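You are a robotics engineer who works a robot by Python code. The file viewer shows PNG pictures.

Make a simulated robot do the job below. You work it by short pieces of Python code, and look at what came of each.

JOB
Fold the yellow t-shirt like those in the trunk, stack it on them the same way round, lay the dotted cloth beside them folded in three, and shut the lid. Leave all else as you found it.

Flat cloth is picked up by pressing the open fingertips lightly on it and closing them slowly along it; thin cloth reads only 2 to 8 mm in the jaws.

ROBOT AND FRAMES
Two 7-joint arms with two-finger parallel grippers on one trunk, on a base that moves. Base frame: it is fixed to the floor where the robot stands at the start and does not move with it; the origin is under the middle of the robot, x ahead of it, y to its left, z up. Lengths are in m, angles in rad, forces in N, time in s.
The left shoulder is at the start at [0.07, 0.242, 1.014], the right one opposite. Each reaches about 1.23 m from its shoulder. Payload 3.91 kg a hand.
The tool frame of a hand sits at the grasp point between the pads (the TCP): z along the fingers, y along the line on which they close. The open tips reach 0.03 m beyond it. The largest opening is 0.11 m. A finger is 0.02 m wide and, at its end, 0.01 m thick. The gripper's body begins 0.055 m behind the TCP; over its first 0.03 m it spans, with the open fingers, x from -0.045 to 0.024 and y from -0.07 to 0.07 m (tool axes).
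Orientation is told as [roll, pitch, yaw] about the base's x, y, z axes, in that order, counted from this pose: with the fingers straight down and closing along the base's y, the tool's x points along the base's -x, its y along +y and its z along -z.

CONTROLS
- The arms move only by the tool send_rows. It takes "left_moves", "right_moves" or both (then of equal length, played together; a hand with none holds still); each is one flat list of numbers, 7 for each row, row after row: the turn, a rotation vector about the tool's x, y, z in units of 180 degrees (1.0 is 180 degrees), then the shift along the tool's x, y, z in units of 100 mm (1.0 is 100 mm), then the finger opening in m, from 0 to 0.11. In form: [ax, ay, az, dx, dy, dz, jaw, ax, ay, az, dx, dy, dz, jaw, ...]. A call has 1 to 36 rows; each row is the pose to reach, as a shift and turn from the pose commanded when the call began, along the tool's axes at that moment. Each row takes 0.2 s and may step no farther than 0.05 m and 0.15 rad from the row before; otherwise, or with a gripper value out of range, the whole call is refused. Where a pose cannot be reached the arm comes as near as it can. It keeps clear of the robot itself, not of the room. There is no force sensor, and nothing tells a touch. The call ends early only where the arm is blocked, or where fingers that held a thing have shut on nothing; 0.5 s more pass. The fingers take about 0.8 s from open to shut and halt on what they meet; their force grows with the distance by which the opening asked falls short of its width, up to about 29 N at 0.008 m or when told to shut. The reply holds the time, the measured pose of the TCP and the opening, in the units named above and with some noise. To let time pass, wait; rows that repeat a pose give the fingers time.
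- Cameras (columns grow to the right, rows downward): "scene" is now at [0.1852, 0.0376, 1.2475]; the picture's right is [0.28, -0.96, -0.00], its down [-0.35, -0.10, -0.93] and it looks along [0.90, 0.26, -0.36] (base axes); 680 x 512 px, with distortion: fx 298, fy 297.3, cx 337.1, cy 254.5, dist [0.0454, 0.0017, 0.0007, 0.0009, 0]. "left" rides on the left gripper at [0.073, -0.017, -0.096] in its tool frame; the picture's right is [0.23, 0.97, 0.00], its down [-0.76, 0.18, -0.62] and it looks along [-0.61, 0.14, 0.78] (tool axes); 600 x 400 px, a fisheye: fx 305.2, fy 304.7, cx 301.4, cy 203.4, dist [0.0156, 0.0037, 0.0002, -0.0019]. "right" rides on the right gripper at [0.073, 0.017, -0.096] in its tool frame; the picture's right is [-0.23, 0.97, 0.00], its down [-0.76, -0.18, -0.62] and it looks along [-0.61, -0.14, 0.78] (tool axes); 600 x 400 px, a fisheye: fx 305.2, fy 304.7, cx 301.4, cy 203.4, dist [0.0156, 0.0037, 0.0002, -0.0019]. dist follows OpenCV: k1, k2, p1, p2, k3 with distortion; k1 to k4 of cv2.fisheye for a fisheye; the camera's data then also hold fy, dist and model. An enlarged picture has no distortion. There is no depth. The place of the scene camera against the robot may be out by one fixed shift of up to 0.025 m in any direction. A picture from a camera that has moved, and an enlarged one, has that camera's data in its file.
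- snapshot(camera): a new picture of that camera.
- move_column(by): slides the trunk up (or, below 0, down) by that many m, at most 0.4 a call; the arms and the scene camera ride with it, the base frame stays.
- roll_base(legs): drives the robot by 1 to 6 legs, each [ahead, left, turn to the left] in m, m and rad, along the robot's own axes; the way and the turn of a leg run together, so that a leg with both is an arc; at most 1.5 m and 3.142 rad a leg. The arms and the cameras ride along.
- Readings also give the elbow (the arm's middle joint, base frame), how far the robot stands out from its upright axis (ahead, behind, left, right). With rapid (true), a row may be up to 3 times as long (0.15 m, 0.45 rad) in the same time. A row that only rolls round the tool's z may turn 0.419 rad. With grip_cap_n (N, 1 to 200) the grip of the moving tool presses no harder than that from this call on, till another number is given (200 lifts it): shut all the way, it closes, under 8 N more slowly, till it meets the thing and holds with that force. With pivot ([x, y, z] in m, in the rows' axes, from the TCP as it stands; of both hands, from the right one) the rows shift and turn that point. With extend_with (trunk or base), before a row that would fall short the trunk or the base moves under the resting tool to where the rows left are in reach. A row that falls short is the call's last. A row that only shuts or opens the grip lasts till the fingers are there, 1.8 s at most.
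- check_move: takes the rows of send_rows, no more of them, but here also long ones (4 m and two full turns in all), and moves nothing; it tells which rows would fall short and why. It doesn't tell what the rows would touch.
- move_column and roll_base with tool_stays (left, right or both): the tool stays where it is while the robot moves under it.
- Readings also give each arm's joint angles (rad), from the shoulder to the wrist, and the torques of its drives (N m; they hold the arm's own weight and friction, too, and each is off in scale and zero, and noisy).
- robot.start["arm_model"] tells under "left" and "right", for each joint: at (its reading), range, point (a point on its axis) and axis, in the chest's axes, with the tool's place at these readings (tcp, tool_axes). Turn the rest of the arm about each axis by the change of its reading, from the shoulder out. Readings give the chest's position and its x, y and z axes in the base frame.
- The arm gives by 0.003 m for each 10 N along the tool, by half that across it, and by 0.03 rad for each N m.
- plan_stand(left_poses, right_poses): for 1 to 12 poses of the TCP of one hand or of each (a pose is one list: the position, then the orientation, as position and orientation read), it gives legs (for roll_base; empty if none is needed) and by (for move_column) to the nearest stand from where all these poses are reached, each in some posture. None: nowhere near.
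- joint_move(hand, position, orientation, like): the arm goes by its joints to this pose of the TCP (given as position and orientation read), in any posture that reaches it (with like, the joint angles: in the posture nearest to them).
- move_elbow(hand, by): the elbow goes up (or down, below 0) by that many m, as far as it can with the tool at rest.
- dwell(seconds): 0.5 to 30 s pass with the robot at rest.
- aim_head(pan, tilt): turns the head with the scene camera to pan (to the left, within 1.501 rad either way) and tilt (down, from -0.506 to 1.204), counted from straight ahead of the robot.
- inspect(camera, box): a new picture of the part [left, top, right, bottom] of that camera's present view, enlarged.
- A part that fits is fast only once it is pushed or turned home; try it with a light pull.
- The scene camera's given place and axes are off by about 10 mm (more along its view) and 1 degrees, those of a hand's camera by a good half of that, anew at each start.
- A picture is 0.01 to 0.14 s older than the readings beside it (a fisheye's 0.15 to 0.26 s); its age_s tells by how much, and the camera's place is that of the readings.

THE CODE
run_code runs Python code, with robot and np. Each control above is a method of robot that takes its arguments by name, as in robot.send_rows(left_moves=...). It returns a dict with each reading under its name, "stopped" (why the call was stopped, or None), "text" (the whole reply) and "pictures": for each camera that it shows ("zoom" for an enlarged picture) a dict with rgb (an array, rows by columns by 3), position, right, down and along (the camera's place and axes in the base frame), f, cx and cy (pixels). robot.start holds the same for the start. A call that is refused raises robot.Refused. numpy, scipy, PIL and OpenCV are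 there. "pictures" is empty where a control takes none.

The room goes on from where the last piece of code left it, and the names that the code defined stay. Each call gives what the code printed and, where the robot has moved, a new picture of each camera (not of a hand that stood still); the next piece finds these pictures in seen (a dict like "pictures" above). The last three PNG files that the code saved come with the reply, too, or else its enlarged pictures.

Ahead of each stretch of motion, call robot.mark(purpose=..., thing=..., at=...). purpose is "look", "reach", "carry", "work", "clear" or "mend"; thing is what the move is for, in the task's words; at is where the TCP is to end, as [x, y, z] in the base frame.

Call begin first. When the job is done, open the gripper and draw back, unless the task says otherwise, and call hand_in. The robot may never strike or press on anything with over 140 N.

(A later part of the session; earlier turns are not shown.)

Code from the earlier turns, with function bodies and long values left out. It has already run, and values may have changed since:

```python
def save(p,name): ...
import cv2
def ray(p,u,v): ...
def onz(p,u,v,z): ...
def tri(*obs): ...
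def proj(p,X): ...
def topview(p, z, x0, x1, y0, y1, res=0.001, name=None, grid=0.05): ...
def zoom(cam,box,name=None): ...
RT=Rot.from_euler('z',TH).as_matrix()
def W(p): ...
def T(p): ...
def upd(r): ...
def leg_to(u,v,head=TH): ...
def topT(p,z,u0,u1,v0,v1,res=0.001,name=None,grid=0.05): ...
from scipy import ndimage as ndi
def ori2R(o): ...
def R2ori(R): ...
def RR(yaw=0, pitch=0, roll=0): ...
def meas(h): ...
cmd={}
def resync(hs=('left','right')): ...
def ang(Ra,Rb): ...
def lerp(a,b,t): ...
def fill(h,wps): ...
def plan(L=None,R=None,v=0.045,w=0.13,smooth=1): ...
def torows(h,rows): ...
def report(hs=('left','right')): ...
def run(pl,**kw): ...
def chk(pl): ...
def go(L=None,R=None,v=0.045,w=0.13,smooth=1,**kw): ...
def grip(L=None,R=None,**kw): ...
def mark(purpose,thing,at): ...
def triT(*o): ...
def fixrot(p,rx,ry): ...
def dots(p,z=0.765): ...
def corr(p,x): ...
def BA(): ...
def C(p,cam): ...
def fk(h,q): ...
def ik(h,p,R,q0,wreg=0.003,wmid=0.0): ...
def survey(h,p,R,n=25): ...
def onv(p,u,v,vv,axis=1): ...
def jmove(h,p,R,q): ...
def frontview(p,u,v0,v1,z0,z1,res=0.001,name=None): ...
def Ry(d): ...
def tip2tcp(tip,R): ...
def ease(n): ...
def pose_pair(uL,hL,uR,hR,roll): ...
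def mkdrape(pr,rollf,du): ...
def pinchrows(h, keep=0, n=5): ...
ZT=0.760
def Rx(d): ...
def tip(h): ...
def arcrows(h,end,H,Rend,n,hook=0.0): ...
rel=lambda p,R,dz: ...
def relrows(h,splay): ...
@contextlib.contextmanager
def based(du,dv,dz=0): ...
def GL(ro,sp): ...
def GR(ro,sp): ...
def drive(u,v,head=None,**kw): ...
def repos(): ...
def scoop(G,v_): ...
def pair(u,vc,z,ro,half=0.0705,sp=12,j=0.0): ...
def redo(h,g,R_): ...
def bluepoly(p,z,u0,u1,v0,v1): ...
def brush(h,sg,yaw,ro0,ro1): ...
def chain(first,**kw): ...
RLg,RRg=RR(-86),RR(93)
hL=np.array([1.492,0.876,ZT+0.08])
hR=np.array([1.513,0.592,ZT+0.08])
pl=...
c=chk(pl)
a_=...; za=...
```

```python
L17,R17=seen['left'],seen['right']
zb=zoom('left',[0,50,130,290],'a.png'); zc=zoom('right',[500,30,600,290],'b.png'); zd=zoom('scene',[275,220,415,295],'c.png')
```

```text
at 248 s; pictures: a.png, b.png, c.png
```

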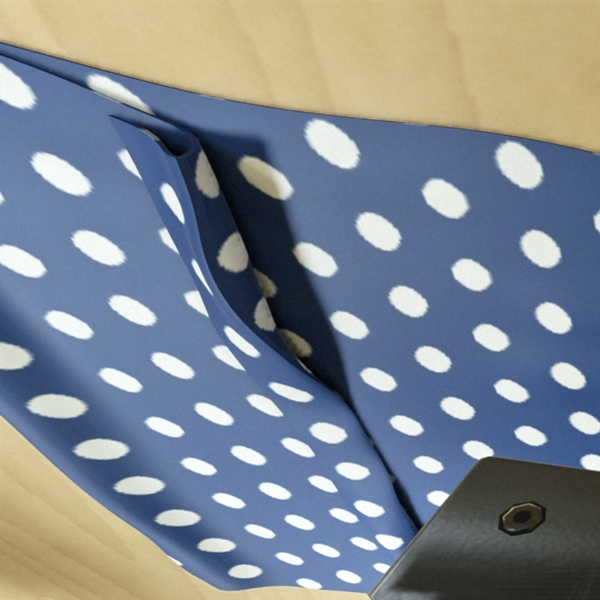

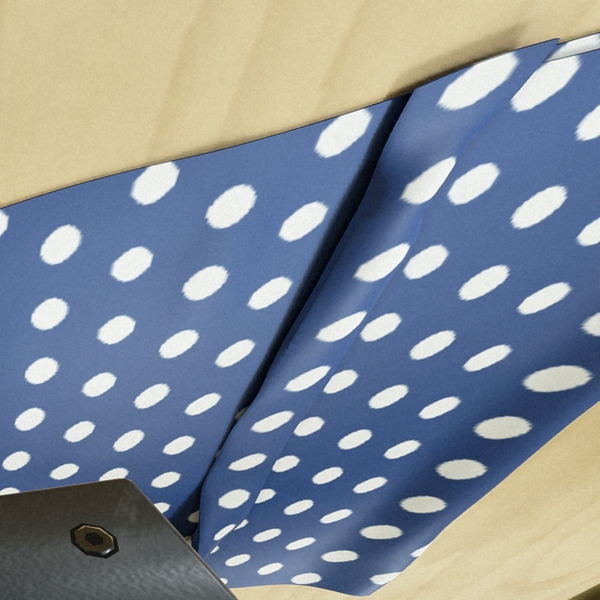

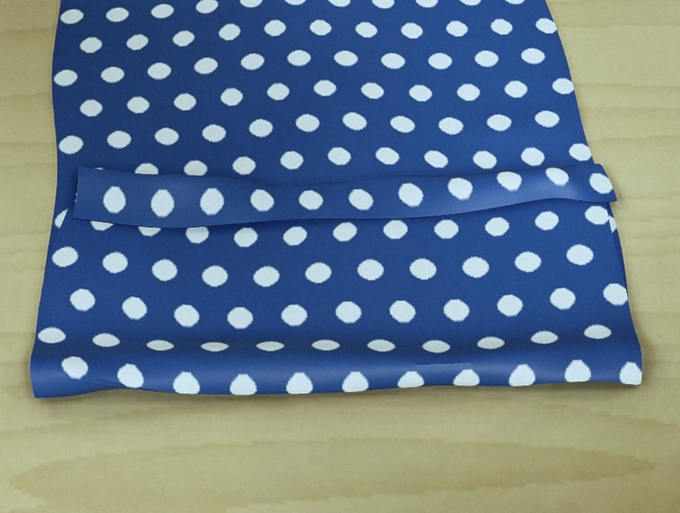

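```python
repos()
zs_=0.7952
RL0,RR0=RR(3),RR(3)
Lw=[([1.36,0.83,0.86],RR(-45),0.07),([1.235,0.803,0.835],RL0,0.08),([1.218,0.802,0.805],RL0,0.08),([1.226,0.802,zs_],RL0,0.08)]
Rw=[([1.38,0.60,0.86],RR(48),0.07),([1.25,0.617,0.835],RR0,0.08),([1.233,0.617,0.805],RR0,0.08),([1.241,0.617,zs_],RR0,0.08)]
pl=plan(L=Lw,R=Rw,v=[0.035,0.03,0.015,0.007],w=0.14)
c=chk(pl)
if 'every row' in c['text']:
    mark('mend','dotted cloth',[1.33,0.808,zs_]); r=run(pl)
    zb=zoom('left',[100,0,500,260],'a.png'); zc=zoom('right',[100,0,500,260],'b.png')
    r=go(L=[([1.285,0.805,zs_],)],R=[([1.30,0.62,zs_],)],v=0.01)
    zd=zoom('scene',[265,180,425,300],'c.png')
```

```text
16 rows: every row is in reach
left [1.2264 0.8029 0.7943] rpy [0.1 0.3 2.7] w 0.0799 err mm [ 0.4  0.9 -0.9] 0.007 q [1.365, 0.641, -1.775, 1.885, 1.299, -1.316, 1.34] elb [1.05 1.26 1.13]
right [1.2403 0.6188 0.7967] rpy [0.2 0.3 2.9] w 0.0799 err mm [-0.7  1.8  1.5] 0.006 q [1.054, 0.661, -1.37, 1.866, 1.145, -1.56, 1.119] elb [1.   0.17 1.01]
left [1.285  0.8055 0.7948] rpy [0.1 0.3 2.7] w 0.0799 err mm [ 0.   0.5 -0.4] 0.007 q [1.375, 0.602, -1.761, 1.749, 1.346, -1.307, 1.237] elb [1.06 1.24 1.13]
right [1.2991 0.6213 0.7968] rpy [0.2 0.3 2.9] w 0.0799 err mm [-0.9  1.3  1.6] 0.006 q [1.089, 0.607, -1.365, 1.724, 1.168, -1.546, 1.031] elb [1.03 0.2  1.02]
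at 255 s; pictures: scene, right, left, a.png, b.png, c.png
```

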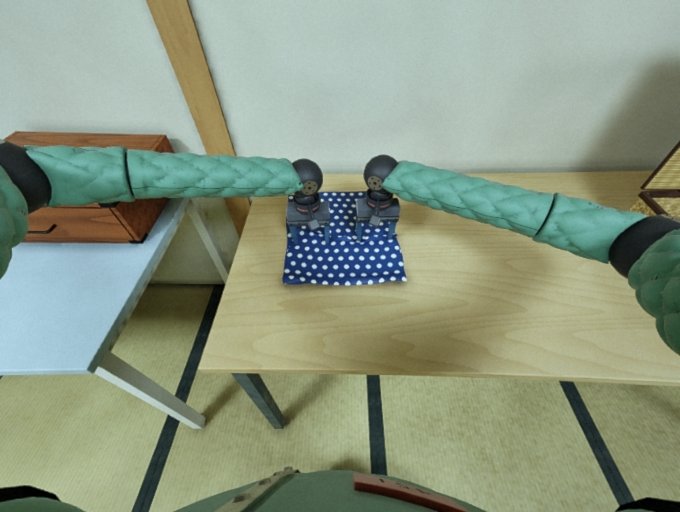

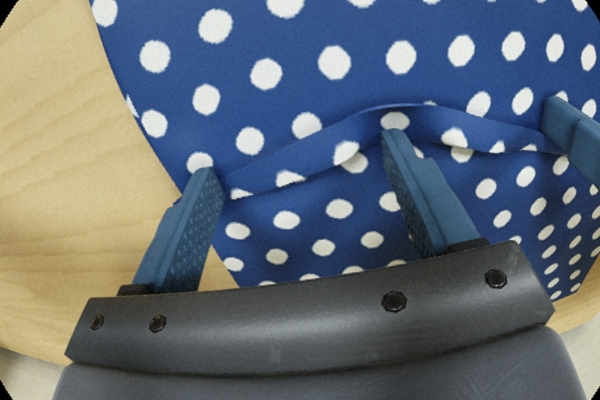

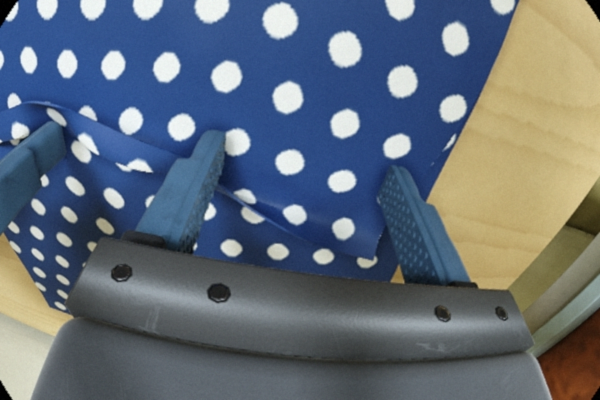

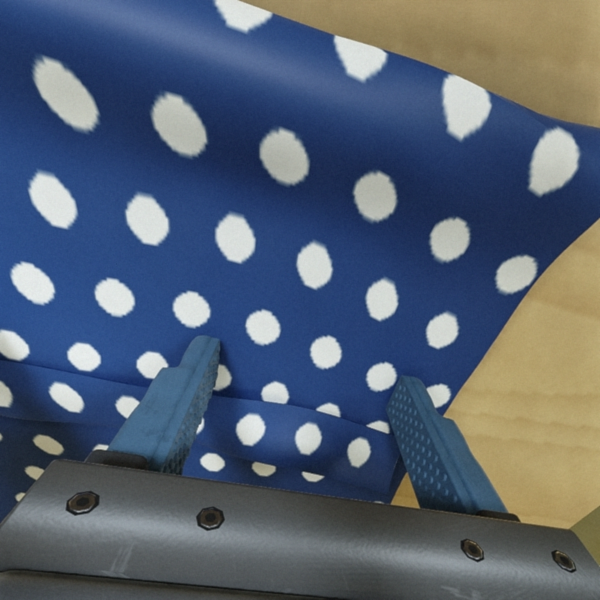

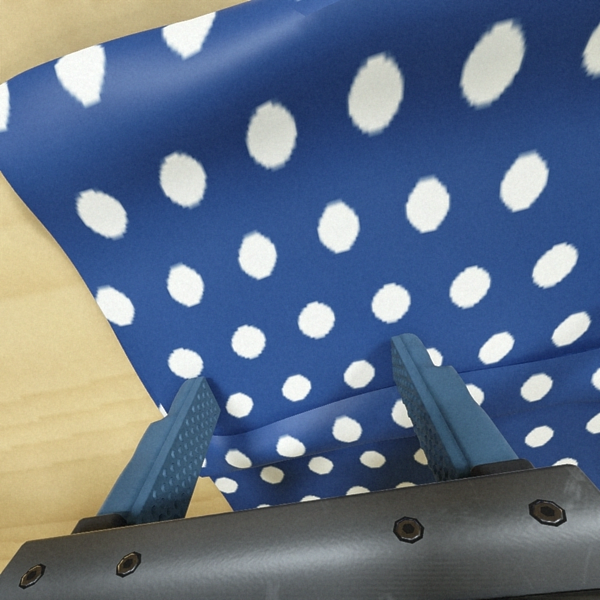

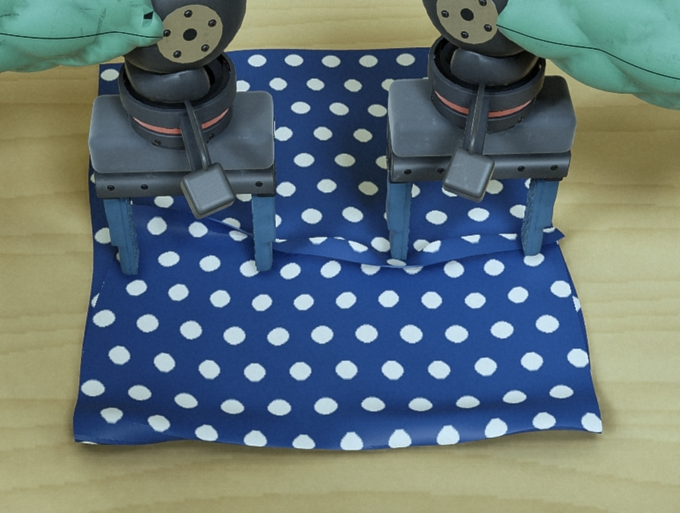

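```python
r=go(L=[([1.335,0.808,zs_+0.001],),([1.355,0.812,0.83],RR(-5))],R=[([1.35,0.623,zs_-0.001],),([1.37,0.62,0.83],RR(12))],v=[0.01,0.02],smooth=0)
zd=zoom('scene',[265,180,425,300],'c.png')
```

```text
left [1.3552 0.8126 0.8293] rpy [ 0.   0.2 -5.2] w 0.0799 err mm [ 0.2  0.6 -0.7] 0.004 q [1.419, 0.564, -1.73, 1.604, 1.422, -1.332, 0.976] elb [1.08 1.22 1.15]
right [1.3697 0.6213 0.8315] rpy [ 0.3  0.2 11.9] w 0.0799 err mm [-0.3  1.3  1.5] 0.006 q [1.166, 0.55, -1.356, 1.569, 1.225, -1.559, 0.778] elb [1.05 0.22 1.05]
at 257 s; pictures: scene, right, left, c.png
```

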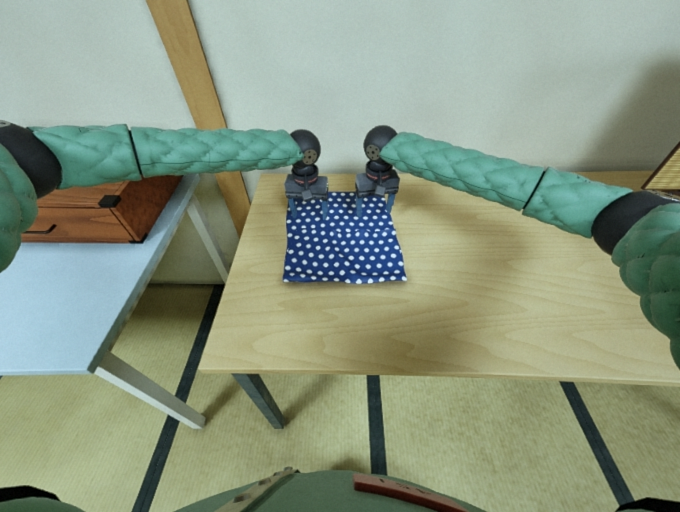

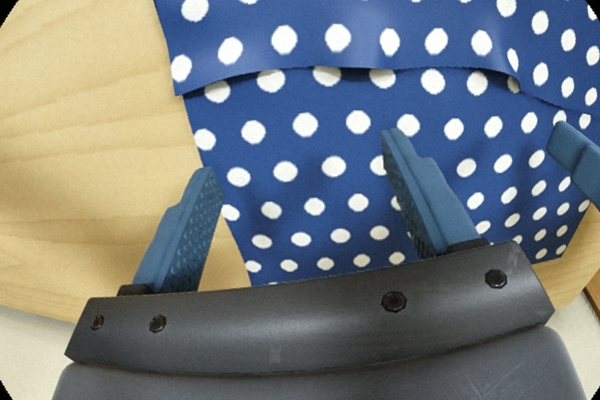

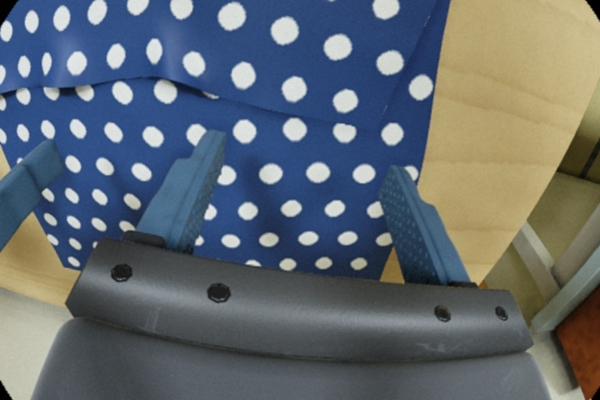

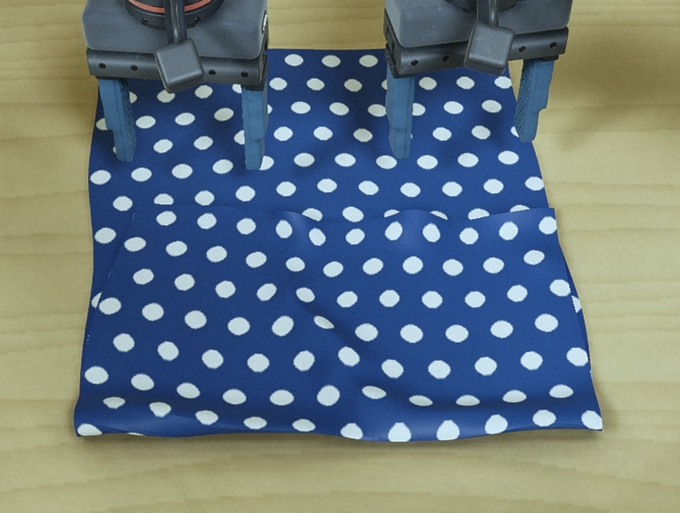

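```python
RLg,RRg=RR(-86),RR(93)
hL=np.array([1.492,0.876,ZT+0.075]); hR=np.array([1.513,0.592,ZT+0.075])
pl=plan(L=[([1.44,0.855,0.85],RR(-55),0.06),(hL,RLg,0.046)],R=[([1.455,0.603,0.85],RR(62),0.06),(hR,RRg,0.046)],v=0.03,w=0.145)
mark('reach','dotted cloth',hL); r=run(pl)
za=zoom('scene',[245,170,435,300],'a.png'); a_=C(za,'scene')
_=topT(a_,ZT+.003,1.05,1.6,0.5,0.95,0.001,'b.png')
```

```text
left [1.4919 0.8756 0.8336] rpy [  0.    0.1 -86.6] w 0.0461 err mm [-0.1 -0.4 -1.4] 0.011 q [1.433, 0.48, -1.717, 1.218, 1.517, -1.325, -0.761] elb [1.1  1.18 1.16]
right [1.5128 0.5923 0.836 ] rpy [ 0.  -0.1 92.5] w 0.0461 err mm [-0.2  0.3  1. ] 0.009 q [1.29, 0.412, -1.435, 1.131, 1.323, -1.471, -0.897] elb [1.1  0.29 1.09]
at 259 s; pictures: scene, right, left, a.png, b.png
```

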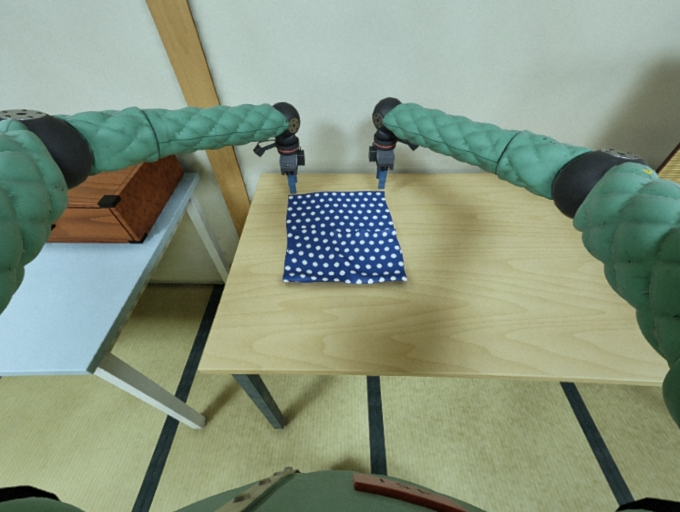

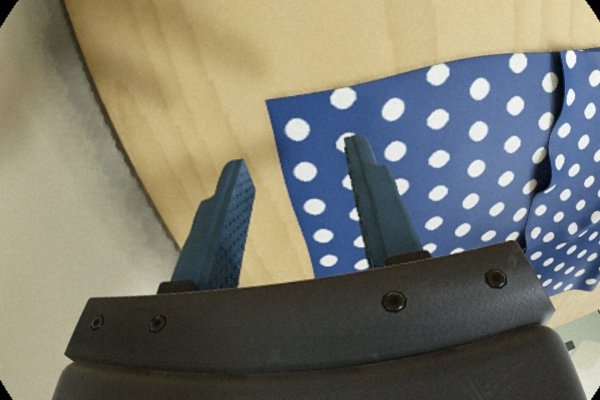

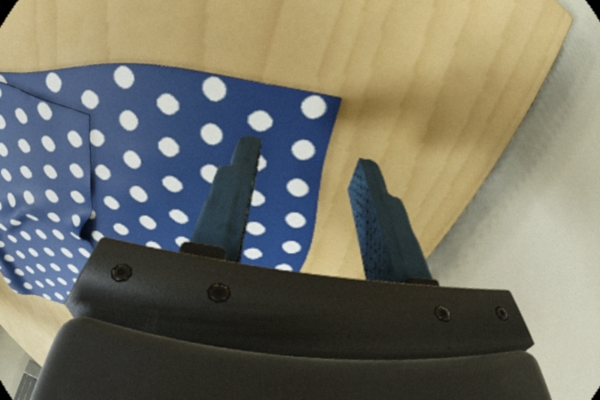

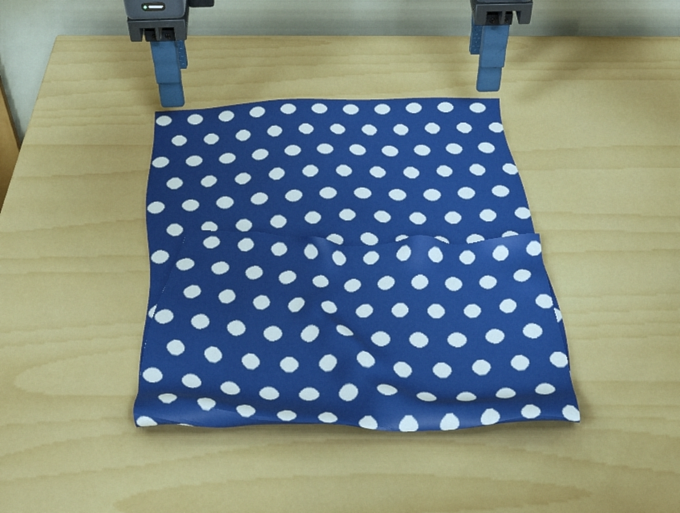

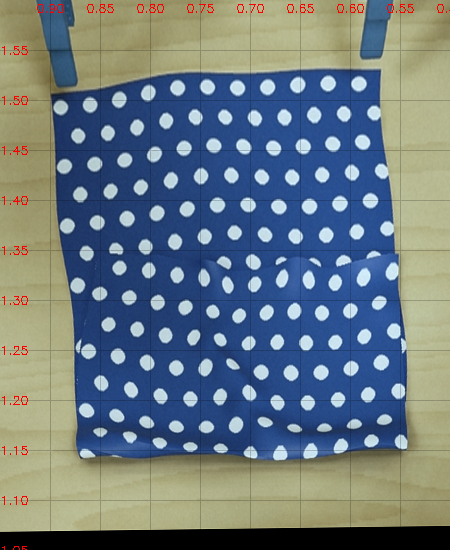

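```python
RLg,RRg=RR(-88),RR(91)
zc_=0.7962
aL=np.array([1.163,0.842,zc_]); aR=np.array([1.168,0.580,zc_-0.001])
pl=plan(L=[(aL+[0.05,0.005,0.045],RLg,0.0),(aL+[0.006,0,0.015],RLg,0),(aL,RLg,0)],R=[(aR+[0.05,0,0.045],RRg,0.0),(aR+[0.006,0,0.015],RRg,0),(aR,RRg,0)],v=[0.04,0.025,0.008])
mark('mend','dotted cloth',aL+[-0.032,0.022,0]); r=run(pl)
r=go(L=[(aL+[-0.030,0.02,0],)],R=[(aR+[-0.018,0.002,0],)],v=0.007,smooth=0)
za=zoom('scene',[245,170,435,300],'a.png'); a_=C(za,'scene')
```

```text
left [1.1629 0.8425 0.7956] rpy [ -0.3   0.1 -88.3] w 0.0 err mm [-0.1  0.5 -0.6] 0.008 q [1.395, 0.744, -1.847, 2.046, 1.258, -1.286, -0.178] elb [1.02 1.3  1.14]
right [1.1676 0.5819 0.7969] rpy [-0.1  0.1 90.8] w 0.0 err mm [-0.4  1.9  1.7] 0.005 q [1.124, 0.787, -1.518, 2.046, 1.159, -1.48, -0.312] elb [0.98 0.12 1.05]
left [1.1329 0.8634 0.7957] rpy [ -0.2   0.1 -88.3] w 0.0 err mm [-0.1  1.4 -0.5] 0.007 q [1.384, 0.799, -1.855, 2.115, 1.227, -1.29, -0.159] elb [1.   1.32 1.14]
right [1.1495 0.5846 0.7966] rpy [-0.1  0.2 90.8] w 0.0 err mm [-0.5  2.6  1.4] 0.005 q [1.114, 0.794, -1.522, 2.08, 1.145, -1.485, -0.283] elb [0.98 0.12 1.05]
at 264 s; pictures: scene, right, left, a.png
```

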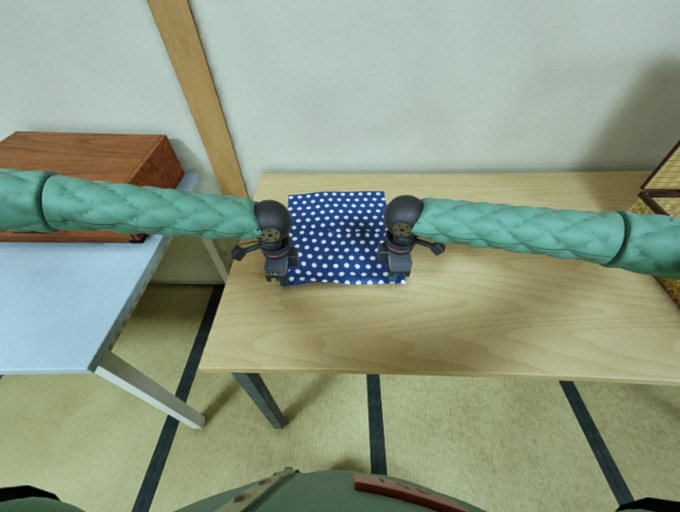

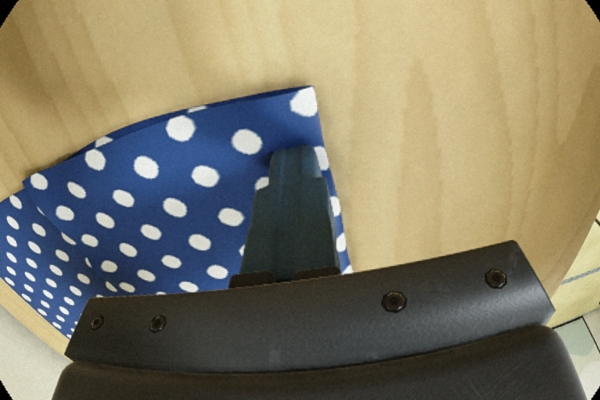

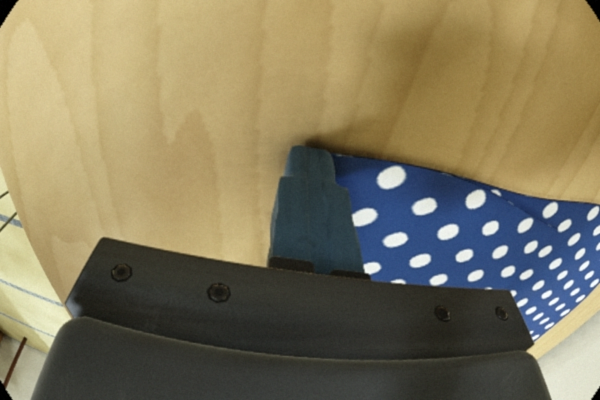

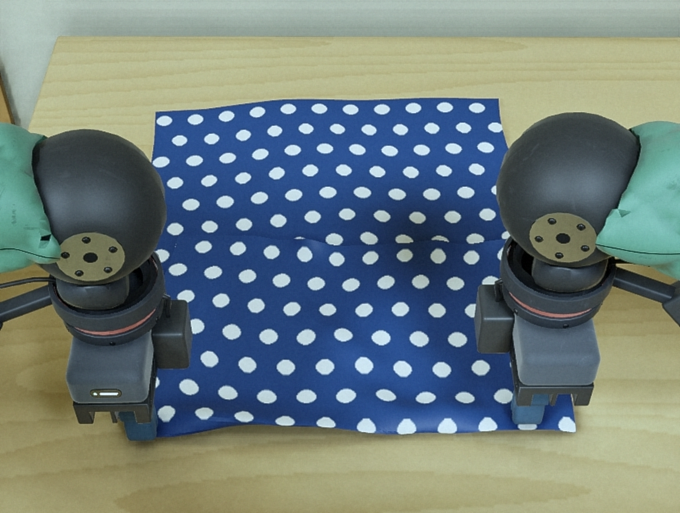

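```python
RLg,RRg=RR(-86),RR(93)
pL,pR=cmd['left'][0],cmd['right'][0]
pl=plan(L=[(pL+[0,0,0.025],),(pL+[0.06,0,0.05],RLg,0.03),(hL,RLg,0.046)],R=[(pR+[0,0,0.025],),(pR+[0.06,0,0.05],RRg,0.03),(hR,RRg,0.046)],v=[0.015,0.035,0.042])
mark('reach','dotted cloth',hL); r=run(pl)
za=zoom('scene',[245,170,435,300],'a.png'); a_=C(za,'scene')
_=topT(a_,ZT+.003,1.05,1.6,0.5,0.95,0.001,'b.png')
```

```text
left [1.4925 0.8762 0.8334] rpy [  0.   -0.2 -86.4] w 0.0461 err mm [ 0.5  0.2 -1.6] 0.008 q [1.438, 0.482, -1.721, 1.218, 1.524, -1.319, -0.759] elb [1.1  1.18 1.16]
right [1.5137 0.5926 0.8344] rpy [ 0.   0.  92.6] w 0.0461 err mm [ 0.7  0.6 -0.6] 0.007 q [1.29, 0.41, -1.431, 1.127, 1.319, -1.473, -0.901] elb [1.1  0.29 1.09]
at 267 s; pictures: scene, right, left, a.png, b.png
```

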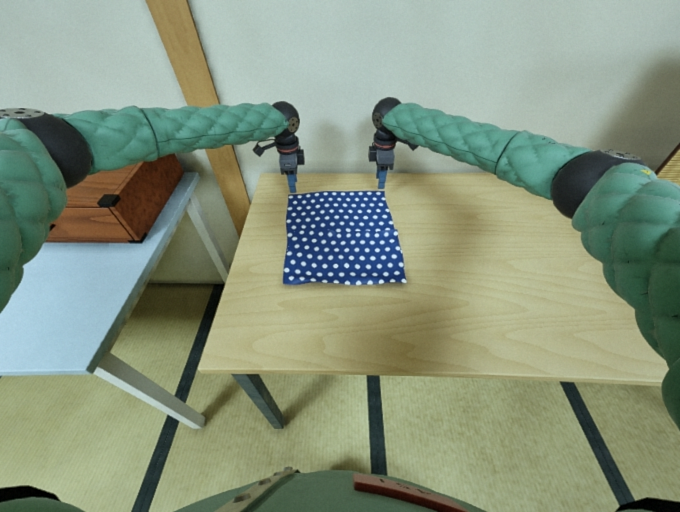

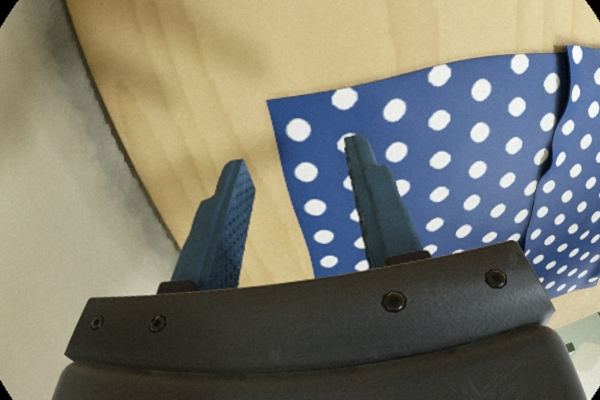

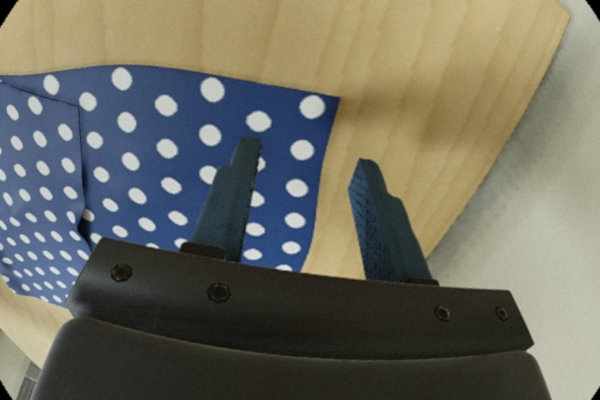

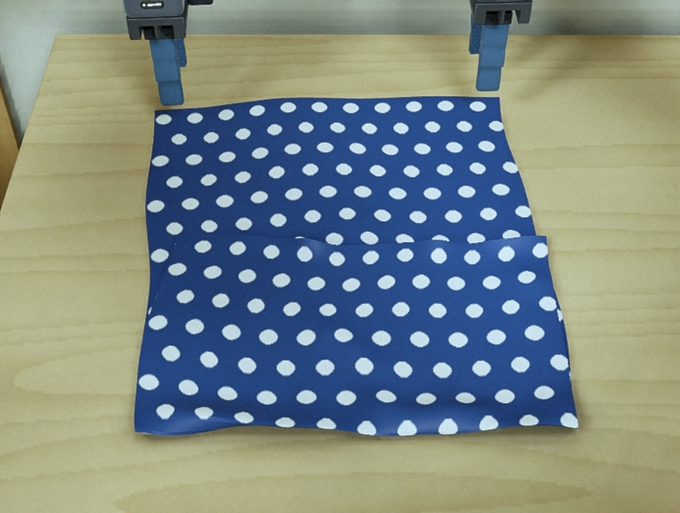

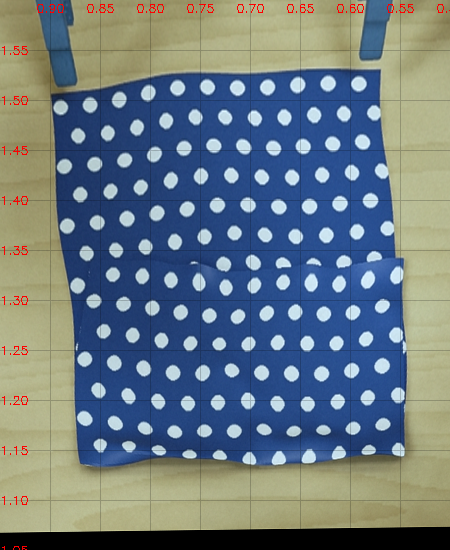

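```python
Lc,Rc=C(seen['left'],'left'),C(seen['right'],'right')
def edge_u(p,v_,u0,u1,far=True,z=ZT+0.001):
    us=np.arange(u0,u1,0.0005); out=[]
    for dv in(-0.008,0,0.008):
        uv=proj(p,np.stack([us,np.full(len(us),v_+dv),np.full(len(us),z)],1)@RT.T).astype(np.float32)
        c=cv2.remap(np.asarray(p['rgb']).astype(np.uint8),uv[None,:,0],uv[None,:,1],cv2.INTER_LINEAR)[0].astype(float)
        wood=(c[:,0]>c[:,2]+25); i=np.nonzero(wood)[0]
        out.append(us[i[0]] if far else us[i[-1]])
    return np.round(out,4)
eL=edge_u(Lc,0.845,1.48,1.56); eR=edge_u(Rc,0.622,1.50,1.57); print(eL,eR)
RLg,RRg=RR(-82),RR(93)
gL=tip2tcp([eL.mean()-0.021,0.842,ZT-0.001],RLg); gR=tip2tcp([eR.mean()-0.021,0.621,ZT-0.0015],RRg)
if abs(eL.mean()-1.513)<0.008 and abs(eR.mean()-1.53)<0.008:
    mark('reach','dotted cloth',gL)
    r=go(L=[(gL+[0,0,0.014],RLg,0.046),(gL,RLg,0.046)],R=[(gR+[0,0,0.014],RRg,0.046),(gR,RRg,0.046)],v=[0.018,0.006])
    zb=zoom('left',[200,80,440,290],'a.png'); zc=zoom('right',[170,80,410,290],'b.png')
    mark('work','dotted cloth',gL)
    r=run({'left':pinchrows('left',0.0,7),'right':pinchrows('right',0.0,7)})
    za=zoom('scene',[245,170,435,300]); a_=C(za,'scene')
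    _=topT(a_,ZT+.003,1.05,1.6,0.5,0.95,0.001,'c.png')
```

```text
[1.5135 1.512  1.5105] [1.53   1.5305 1.5305]
left [1.492  0.8423 0.7911] rpy [ -0.3  -0.2 -82.4] w 0.0461 err mm [1.  0.3 2.1] 0.010 q [1.396, 0.414, -1.74, 1.152, 1.518, -1.281, -0.681] elb [1.11 1.14 1.13]
right [1.5099 0.6222 0.7916] rpy [ 0.2 -0.1 92.6] w 0.0461 err mm [0.5 1.2 3.1] 0.008 q [1.257, 0.354, -1.456, 1.072, 1.306, -1.426, -0.894] elb [1.11 0.32 1.07]
left [1.4924 0.8415 0.7912] rpy [ -0.1  -0.4 -82.2] w 0.0072 err mm [ 1.4 -0.5  2.2] 0.008 q [1.395, 0.414, -1.737, 1.154, 1.515, -1.278, -0.677] elb [1.11 1.14 1.13]
right [1.5099 0.6222 0.7916] rpy [ 0.4 -0.3 92.9] w 0.007 err mm [0.5 1.2 3.1] 0.009 q [1.255, 0.353, -1.454, 1.068, 1.309, -1.428, -0.902] elb [1.11 0.32 1.07]
at 277 s; pictures: scene, right, left, a.png, b.png, c.png
```

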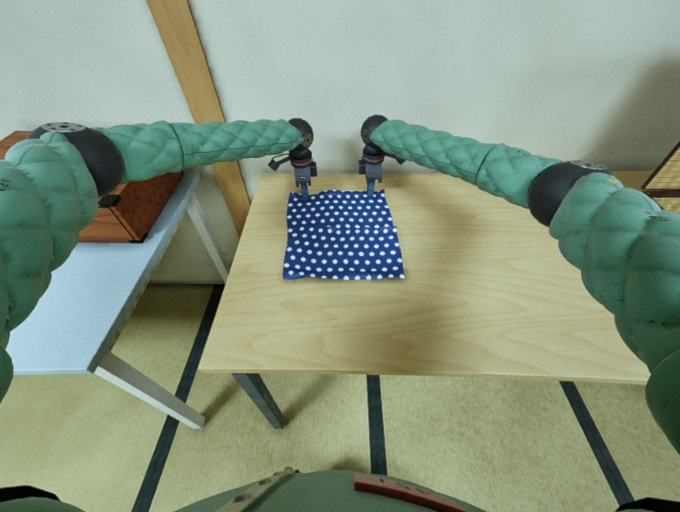

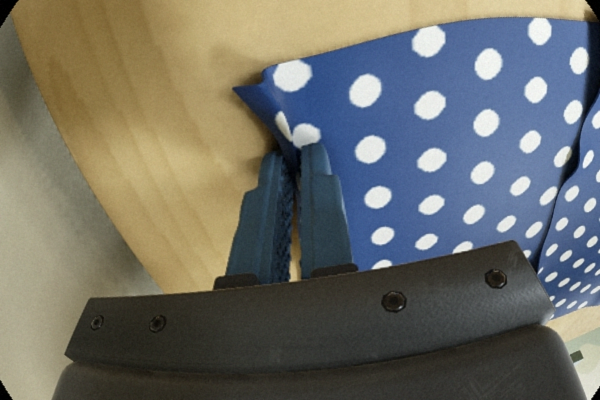

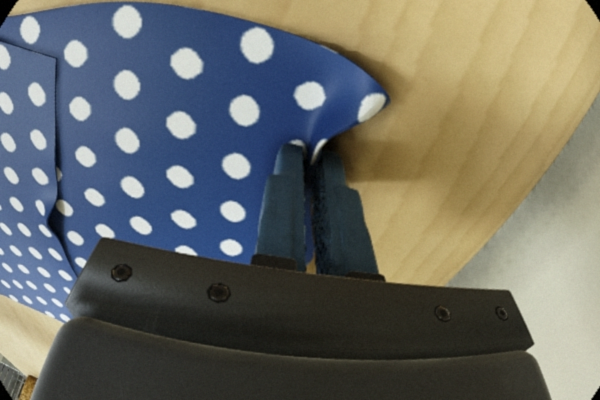

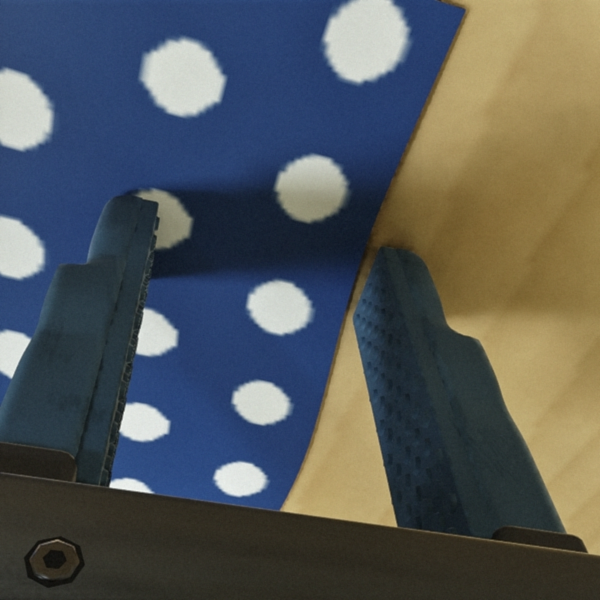

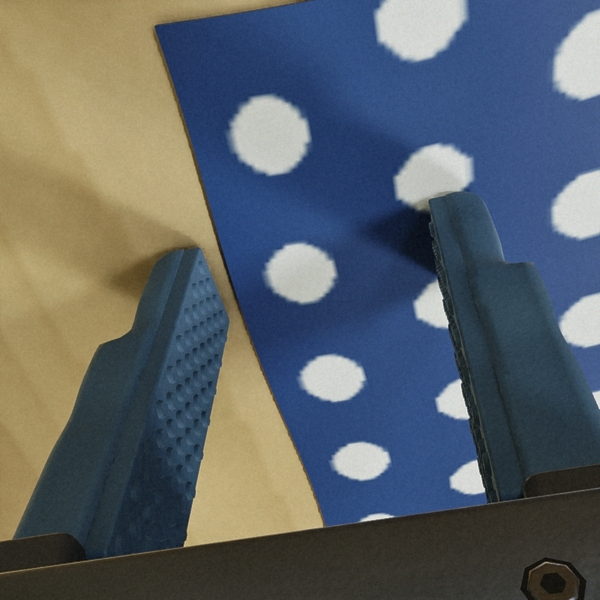

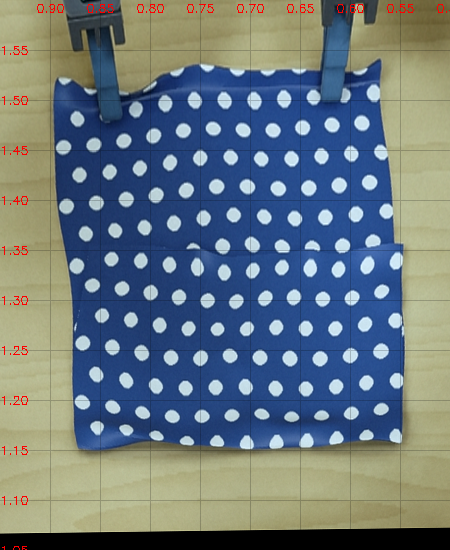

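```python
pl={'left':arcrows('left',[1.227,0.823,ZT+0.009],0.10,Ry(-12)@RR(-92),16),'right':arcrows('right',[1.210,0.602,ZT+0.009],0.108,Ry(-12)@RR(90),16)}
c=chk(pl)
if 'every row' in c['text']:
    mark('work','dotted cloth',pl['left'][-1][0]); r=run(pl)
    za=zoom('scene',[245,170,435,300],'a.png'); a_=C(za,'scene')
    _=topT(a_,ZT+.003,1.05,1.6,0.5,0.95,0.001,'b.png')
```

```text
16 rows: every row is in reach
left [1.2211 0.8237 0.7981] rpy [ 11.9   0.  -92.1] w 0.0023 err mm [ 0.3  0.7 -0.2] 0.008 q [1.414, 0.696, -1.862, 1.995, 1.065, -1.223, -0.18] elb [1.04 1.28 1.15]
right [1.2043 0.6041 0.7998] rpy [-12.2  -0.2  89.7] w 0.0022 err mm [0.6 2.1 1.5] 0.008 q [1.134, 0.75, -1.538, 2.04, 0.949, -1.422, -0.234] elb [0.99 0.13 1.05]
at 280 s; pictures: scene, right, left, a.png, b.png
```

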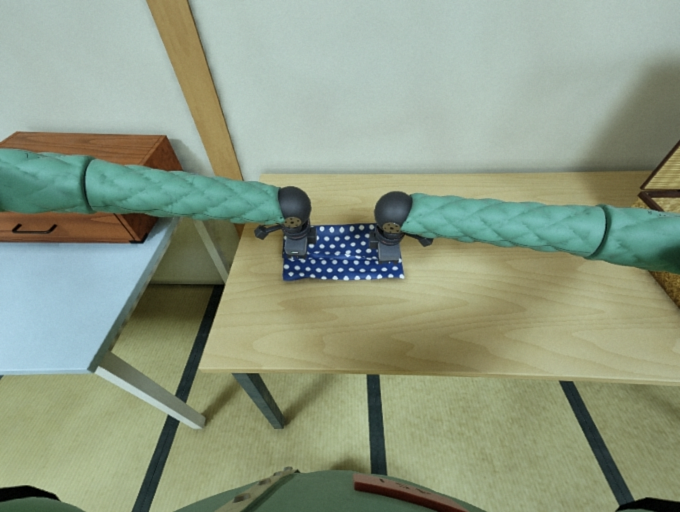

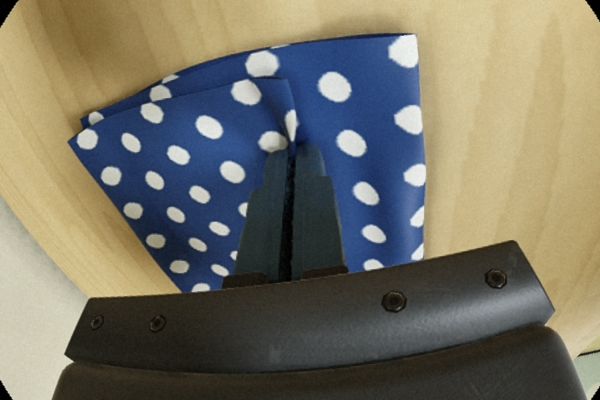

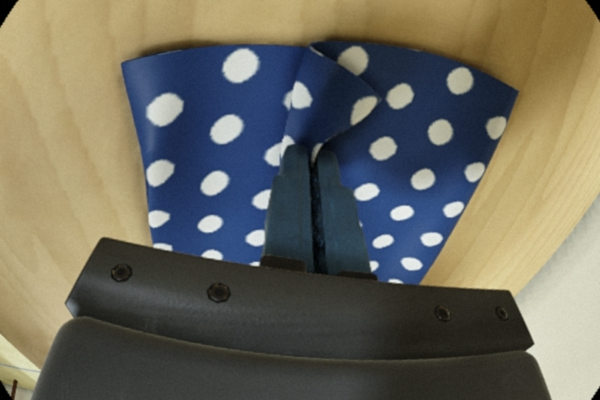

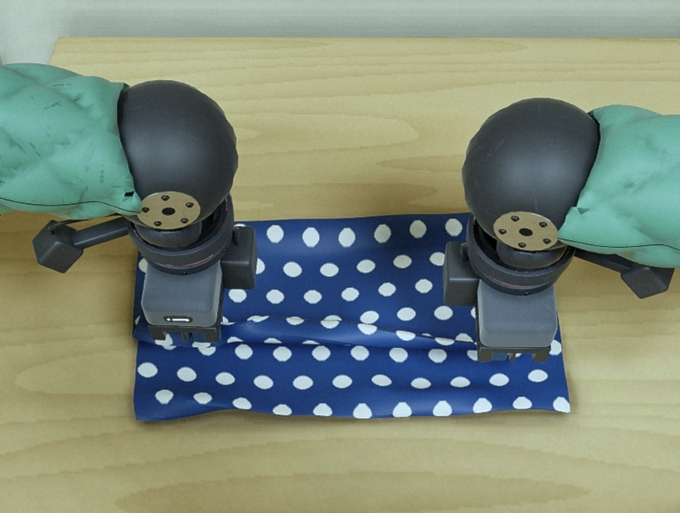

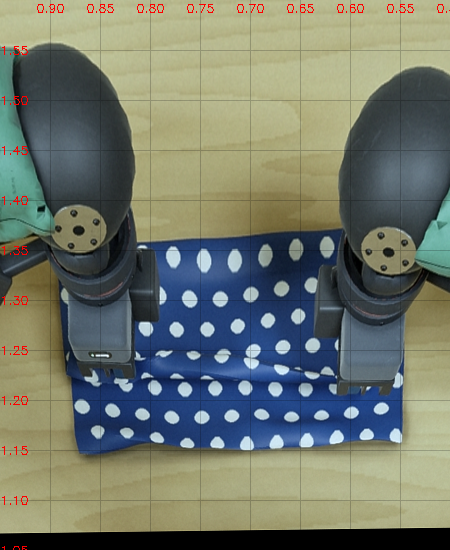

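```python
def stroke(h,yaw,z):
    t0=tip(h); rows=[]
    seq=[(0.002,0.012,-9,z+0.002),(0.006,0.024,-5,z+0.0005),(0.012,0.026,-2,z)]+[(0.012+0.01*k,0.026,0,z) for k in range(1,7)]+[(0.078,0.026,0,z+0.012),(0.078,0.03,0,z+0.035),(0.07,0.04,0,z+0.06)]
    for du,j,ro,zz in seq:
        R_=Ry(ro)@RR(yaw); rows.append((tip2tcp([t0[0]-du,t0[1],zz],R_),R_,j))
    return rows
pl={'left':stroke('left',-90,0.7665),'right':stroke('right',90,0.765)}
mark('work','dotted cloth',pl['left'][-1][0]); r=run(pl)
za=zoom('scene',[255,200,435,310],'a.png'); a_=C(za,'scene')
_=topT(a_,ZT+.006,1.05,1.45,0.5,0.95,0.001,'b.png')
```

```text
left [1.1565 0.8243 0.8557] rpy [  0.1  -0.2 -90.2] w 0.0403 err mm [-0.5  1.3 -0.8] 0.006 q [1.468, 0.733, -1.819, 2.101, 1.328, -1.333, -0.171] elb [1.03 1.3  1.18]
right [1.1391 0.6042 0.8564] rpy [ 0.1 -0.1 89.7] w 0.0405 err mm [-0.9  2.2  1.4] 0.006 q [1.185, 0.777, -1.501, 2.143, 1.223, -1.546, -0.201] elb [0.99 0.12 1.08]
at 284 s; pictures: scene, right, left, a.png, b.png
```

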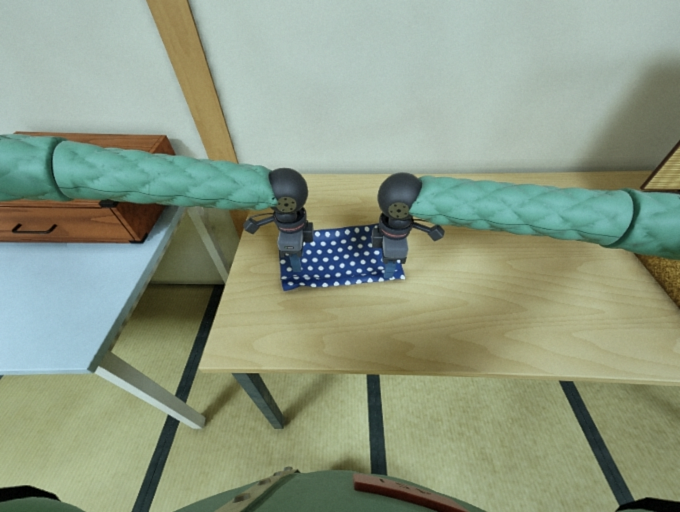

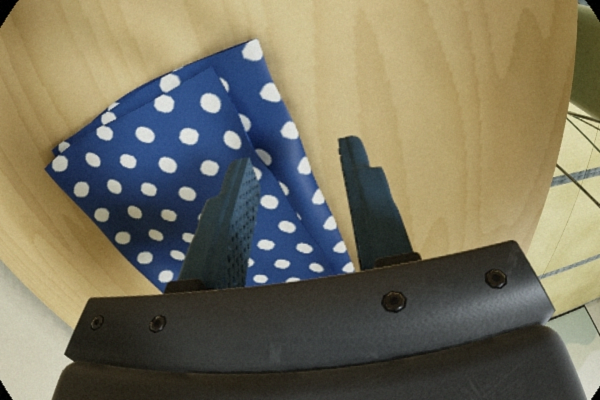

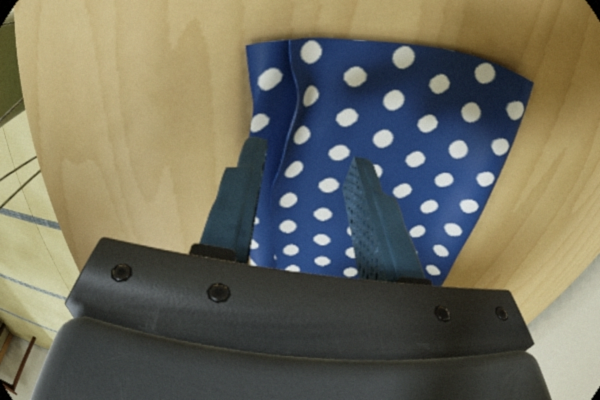

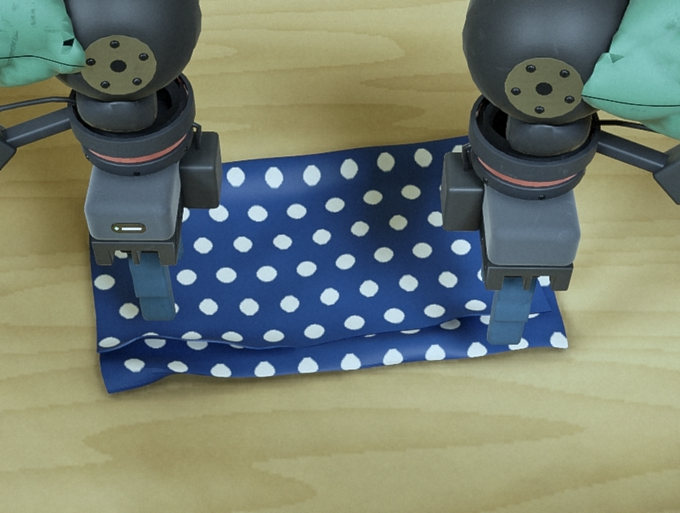

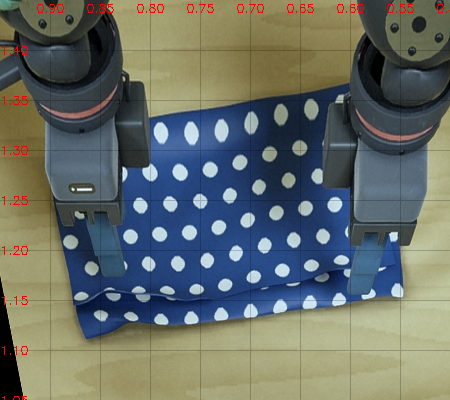

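```python
Lc,Rc=C(seen['left'],'left'),C(seen['right'],'right')
NL=T(onz(Lc,246,44,ZT+.005)); FL=T(onz(Lc,533,82,ZT+.008)); NR=T(onz(Rc,258,39,ZT+.005)); FR=T(onz(Rc,48,160,ZT+.008))
print(NL.round(3),FL.round(3),NR.round(3),FR.round(3),'top edge',T(onz(Lc,289,40,ZT+.006)).round(3),T(onz(Rc,213,67,ZT+.006)).round(3))
cen=(NL+FL+NR+FR)/4; ax=(NL+FL-NR-FR)/2; a0=np.degrees(np.arctan2(-ax[0],ax[1]))
print(cen.round(3),np.linalg.norm(ax),a0,np.linalg.norm(FL-NL),np.linalg.norm(FR-NR))
def press(c,a,z):
    d=np.array([-np.sin(np.radians(a)),np.cos(np.radians(a)),0]); 
    pl_=np.array([c[0],c[1],0])+0.105*d; pr_=np.array([c[0],c[1],0])-0.10*d
    return (np.array([pl_[0],pl_[1],z+0.03]),RR(-90+a),0.105),(np.array([pr_[0],pr_[1],z+0.0285]),RR(90+a),0.105)
zp=0.7625
c0=cen+0.004*np.array([np.cos(np.radians(a0)),np.sin(np.radians(a0)),0])
down=[press(c0,a0,0.81),press(c0,a0,0.776),press(c0,a0,zp)]
pl1=plan(L=[a for a,b in down],R=[b for a,b in down],v=[0.03,0.018,0.007])
mid=np.array([1.12,0.70]); end=np.array([1.031,0.70])
sl=[press(c0[:2]+(mid-c0[:2])*t,a0+(90-a0)*t,zp) for t in ease(18)[::1]]
sl=[press(c0[:2]+(end-c0[:2])*t,a0+(90-a0)*min(1,k),zp) for t,k in zip(ease(24),np.r_[ease(19),np.ones(5)])]
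pl2={'left':[a for a,b in sl],'right':[b for a,b in sl]}
print([round(a[0][0],3) for a,b in sl])
c=chk({h:pl1[h]+pl2[h] for h in pl1})
```

```text
[1.11  0.864 0.765] [1.31  0.9   0.768] [1.15  0.55  0.765] [1.36  0.576 0.768] top edge [1.136 0.871 0.766] [1.182 0.559 0.766]
[1.233 0.722 0.766] 0.3219083490092238 7.972130520825007 0.20311414810270284 0.21133323408397994
[np.float64(1.22), np.float64(1.214), np.float64(1.203), np.float64(1.19), np.float64(1.174), np.float64(1.156), np.float64(1.137), np.float64(1.117), np.float64(1.096), np.float64(1.076), np.float64(1.057), np.float64(1.039), np.float64(1.022), np.float64(1.007), np.float64(0.992), np.float64(0.98), np.float64(0.968), np.float64(0.958), np.float64(0.949), np.float64(0.941), np.float64(0.935), np.float64(0.93), np.float64(0.927), np.float64(0.926)]
32 rows: every row is in reach
at 284 s; pictures: scene
```

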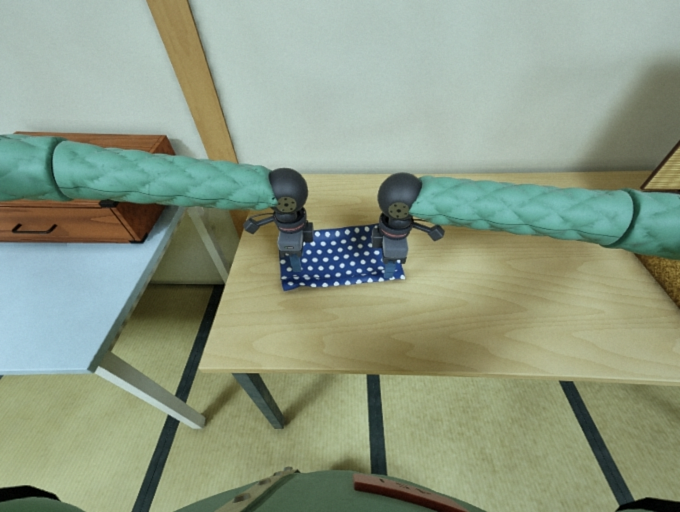

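```python
mark('reach','dotted cloth',pl1['left'][-1][0]); r=run(pl1)
mark('work','dotted cloth',pl2['left'][-1][0]); r=run({h:x[:9] for h,x in pl2.items()})
za=zoom('scene',[235,190,455,360],'a.png')
```

```text
left [1.2216 0.8283 0.7931] rpy [ -0.1  -0.2 -82.3] w 0.1048 err mm [-0.6  1.3  0.6] 0.006 q [1.398, 0.682, -1.826, 1.909, 1.307, -1.272, -0.154] elb [1.04 1.27 1.14]
right [1.25   0.626  0.7935] rpy [ 0.  -0.1 97.6] w 0.1055 err mm [-0.6  2.1  2.5] 0.007 q [1.176, 0.653, -1.527, 1.836, 1.208, -1.461, -0.503] elb [1.03 0.18 1.06]
left [1.0967 0.7912 0.793 ] rpy [ -0.   -0.3 -44.6] w 0.1048 err mm [0.3 2.2 0.5] 0.008 q [1.312, 0.686, -1.801, 2.15, 1.166, -1.356, 0.752] elb [1.03 1.28 1.11]
right [1.2429 0.6478 0.7935] rpy [ 0.000e+00 -1.000e-01  1.354e+02] w 0.1055 err mm [-0.4  1.9  2.5] 0.006 q [1.229, 0.621, -1.597, 1.84, 1.232, -1.428, -1.114] elb [1.05 0.19 1.07]
at 288 s; pictures: scene, right, left, a.png
```

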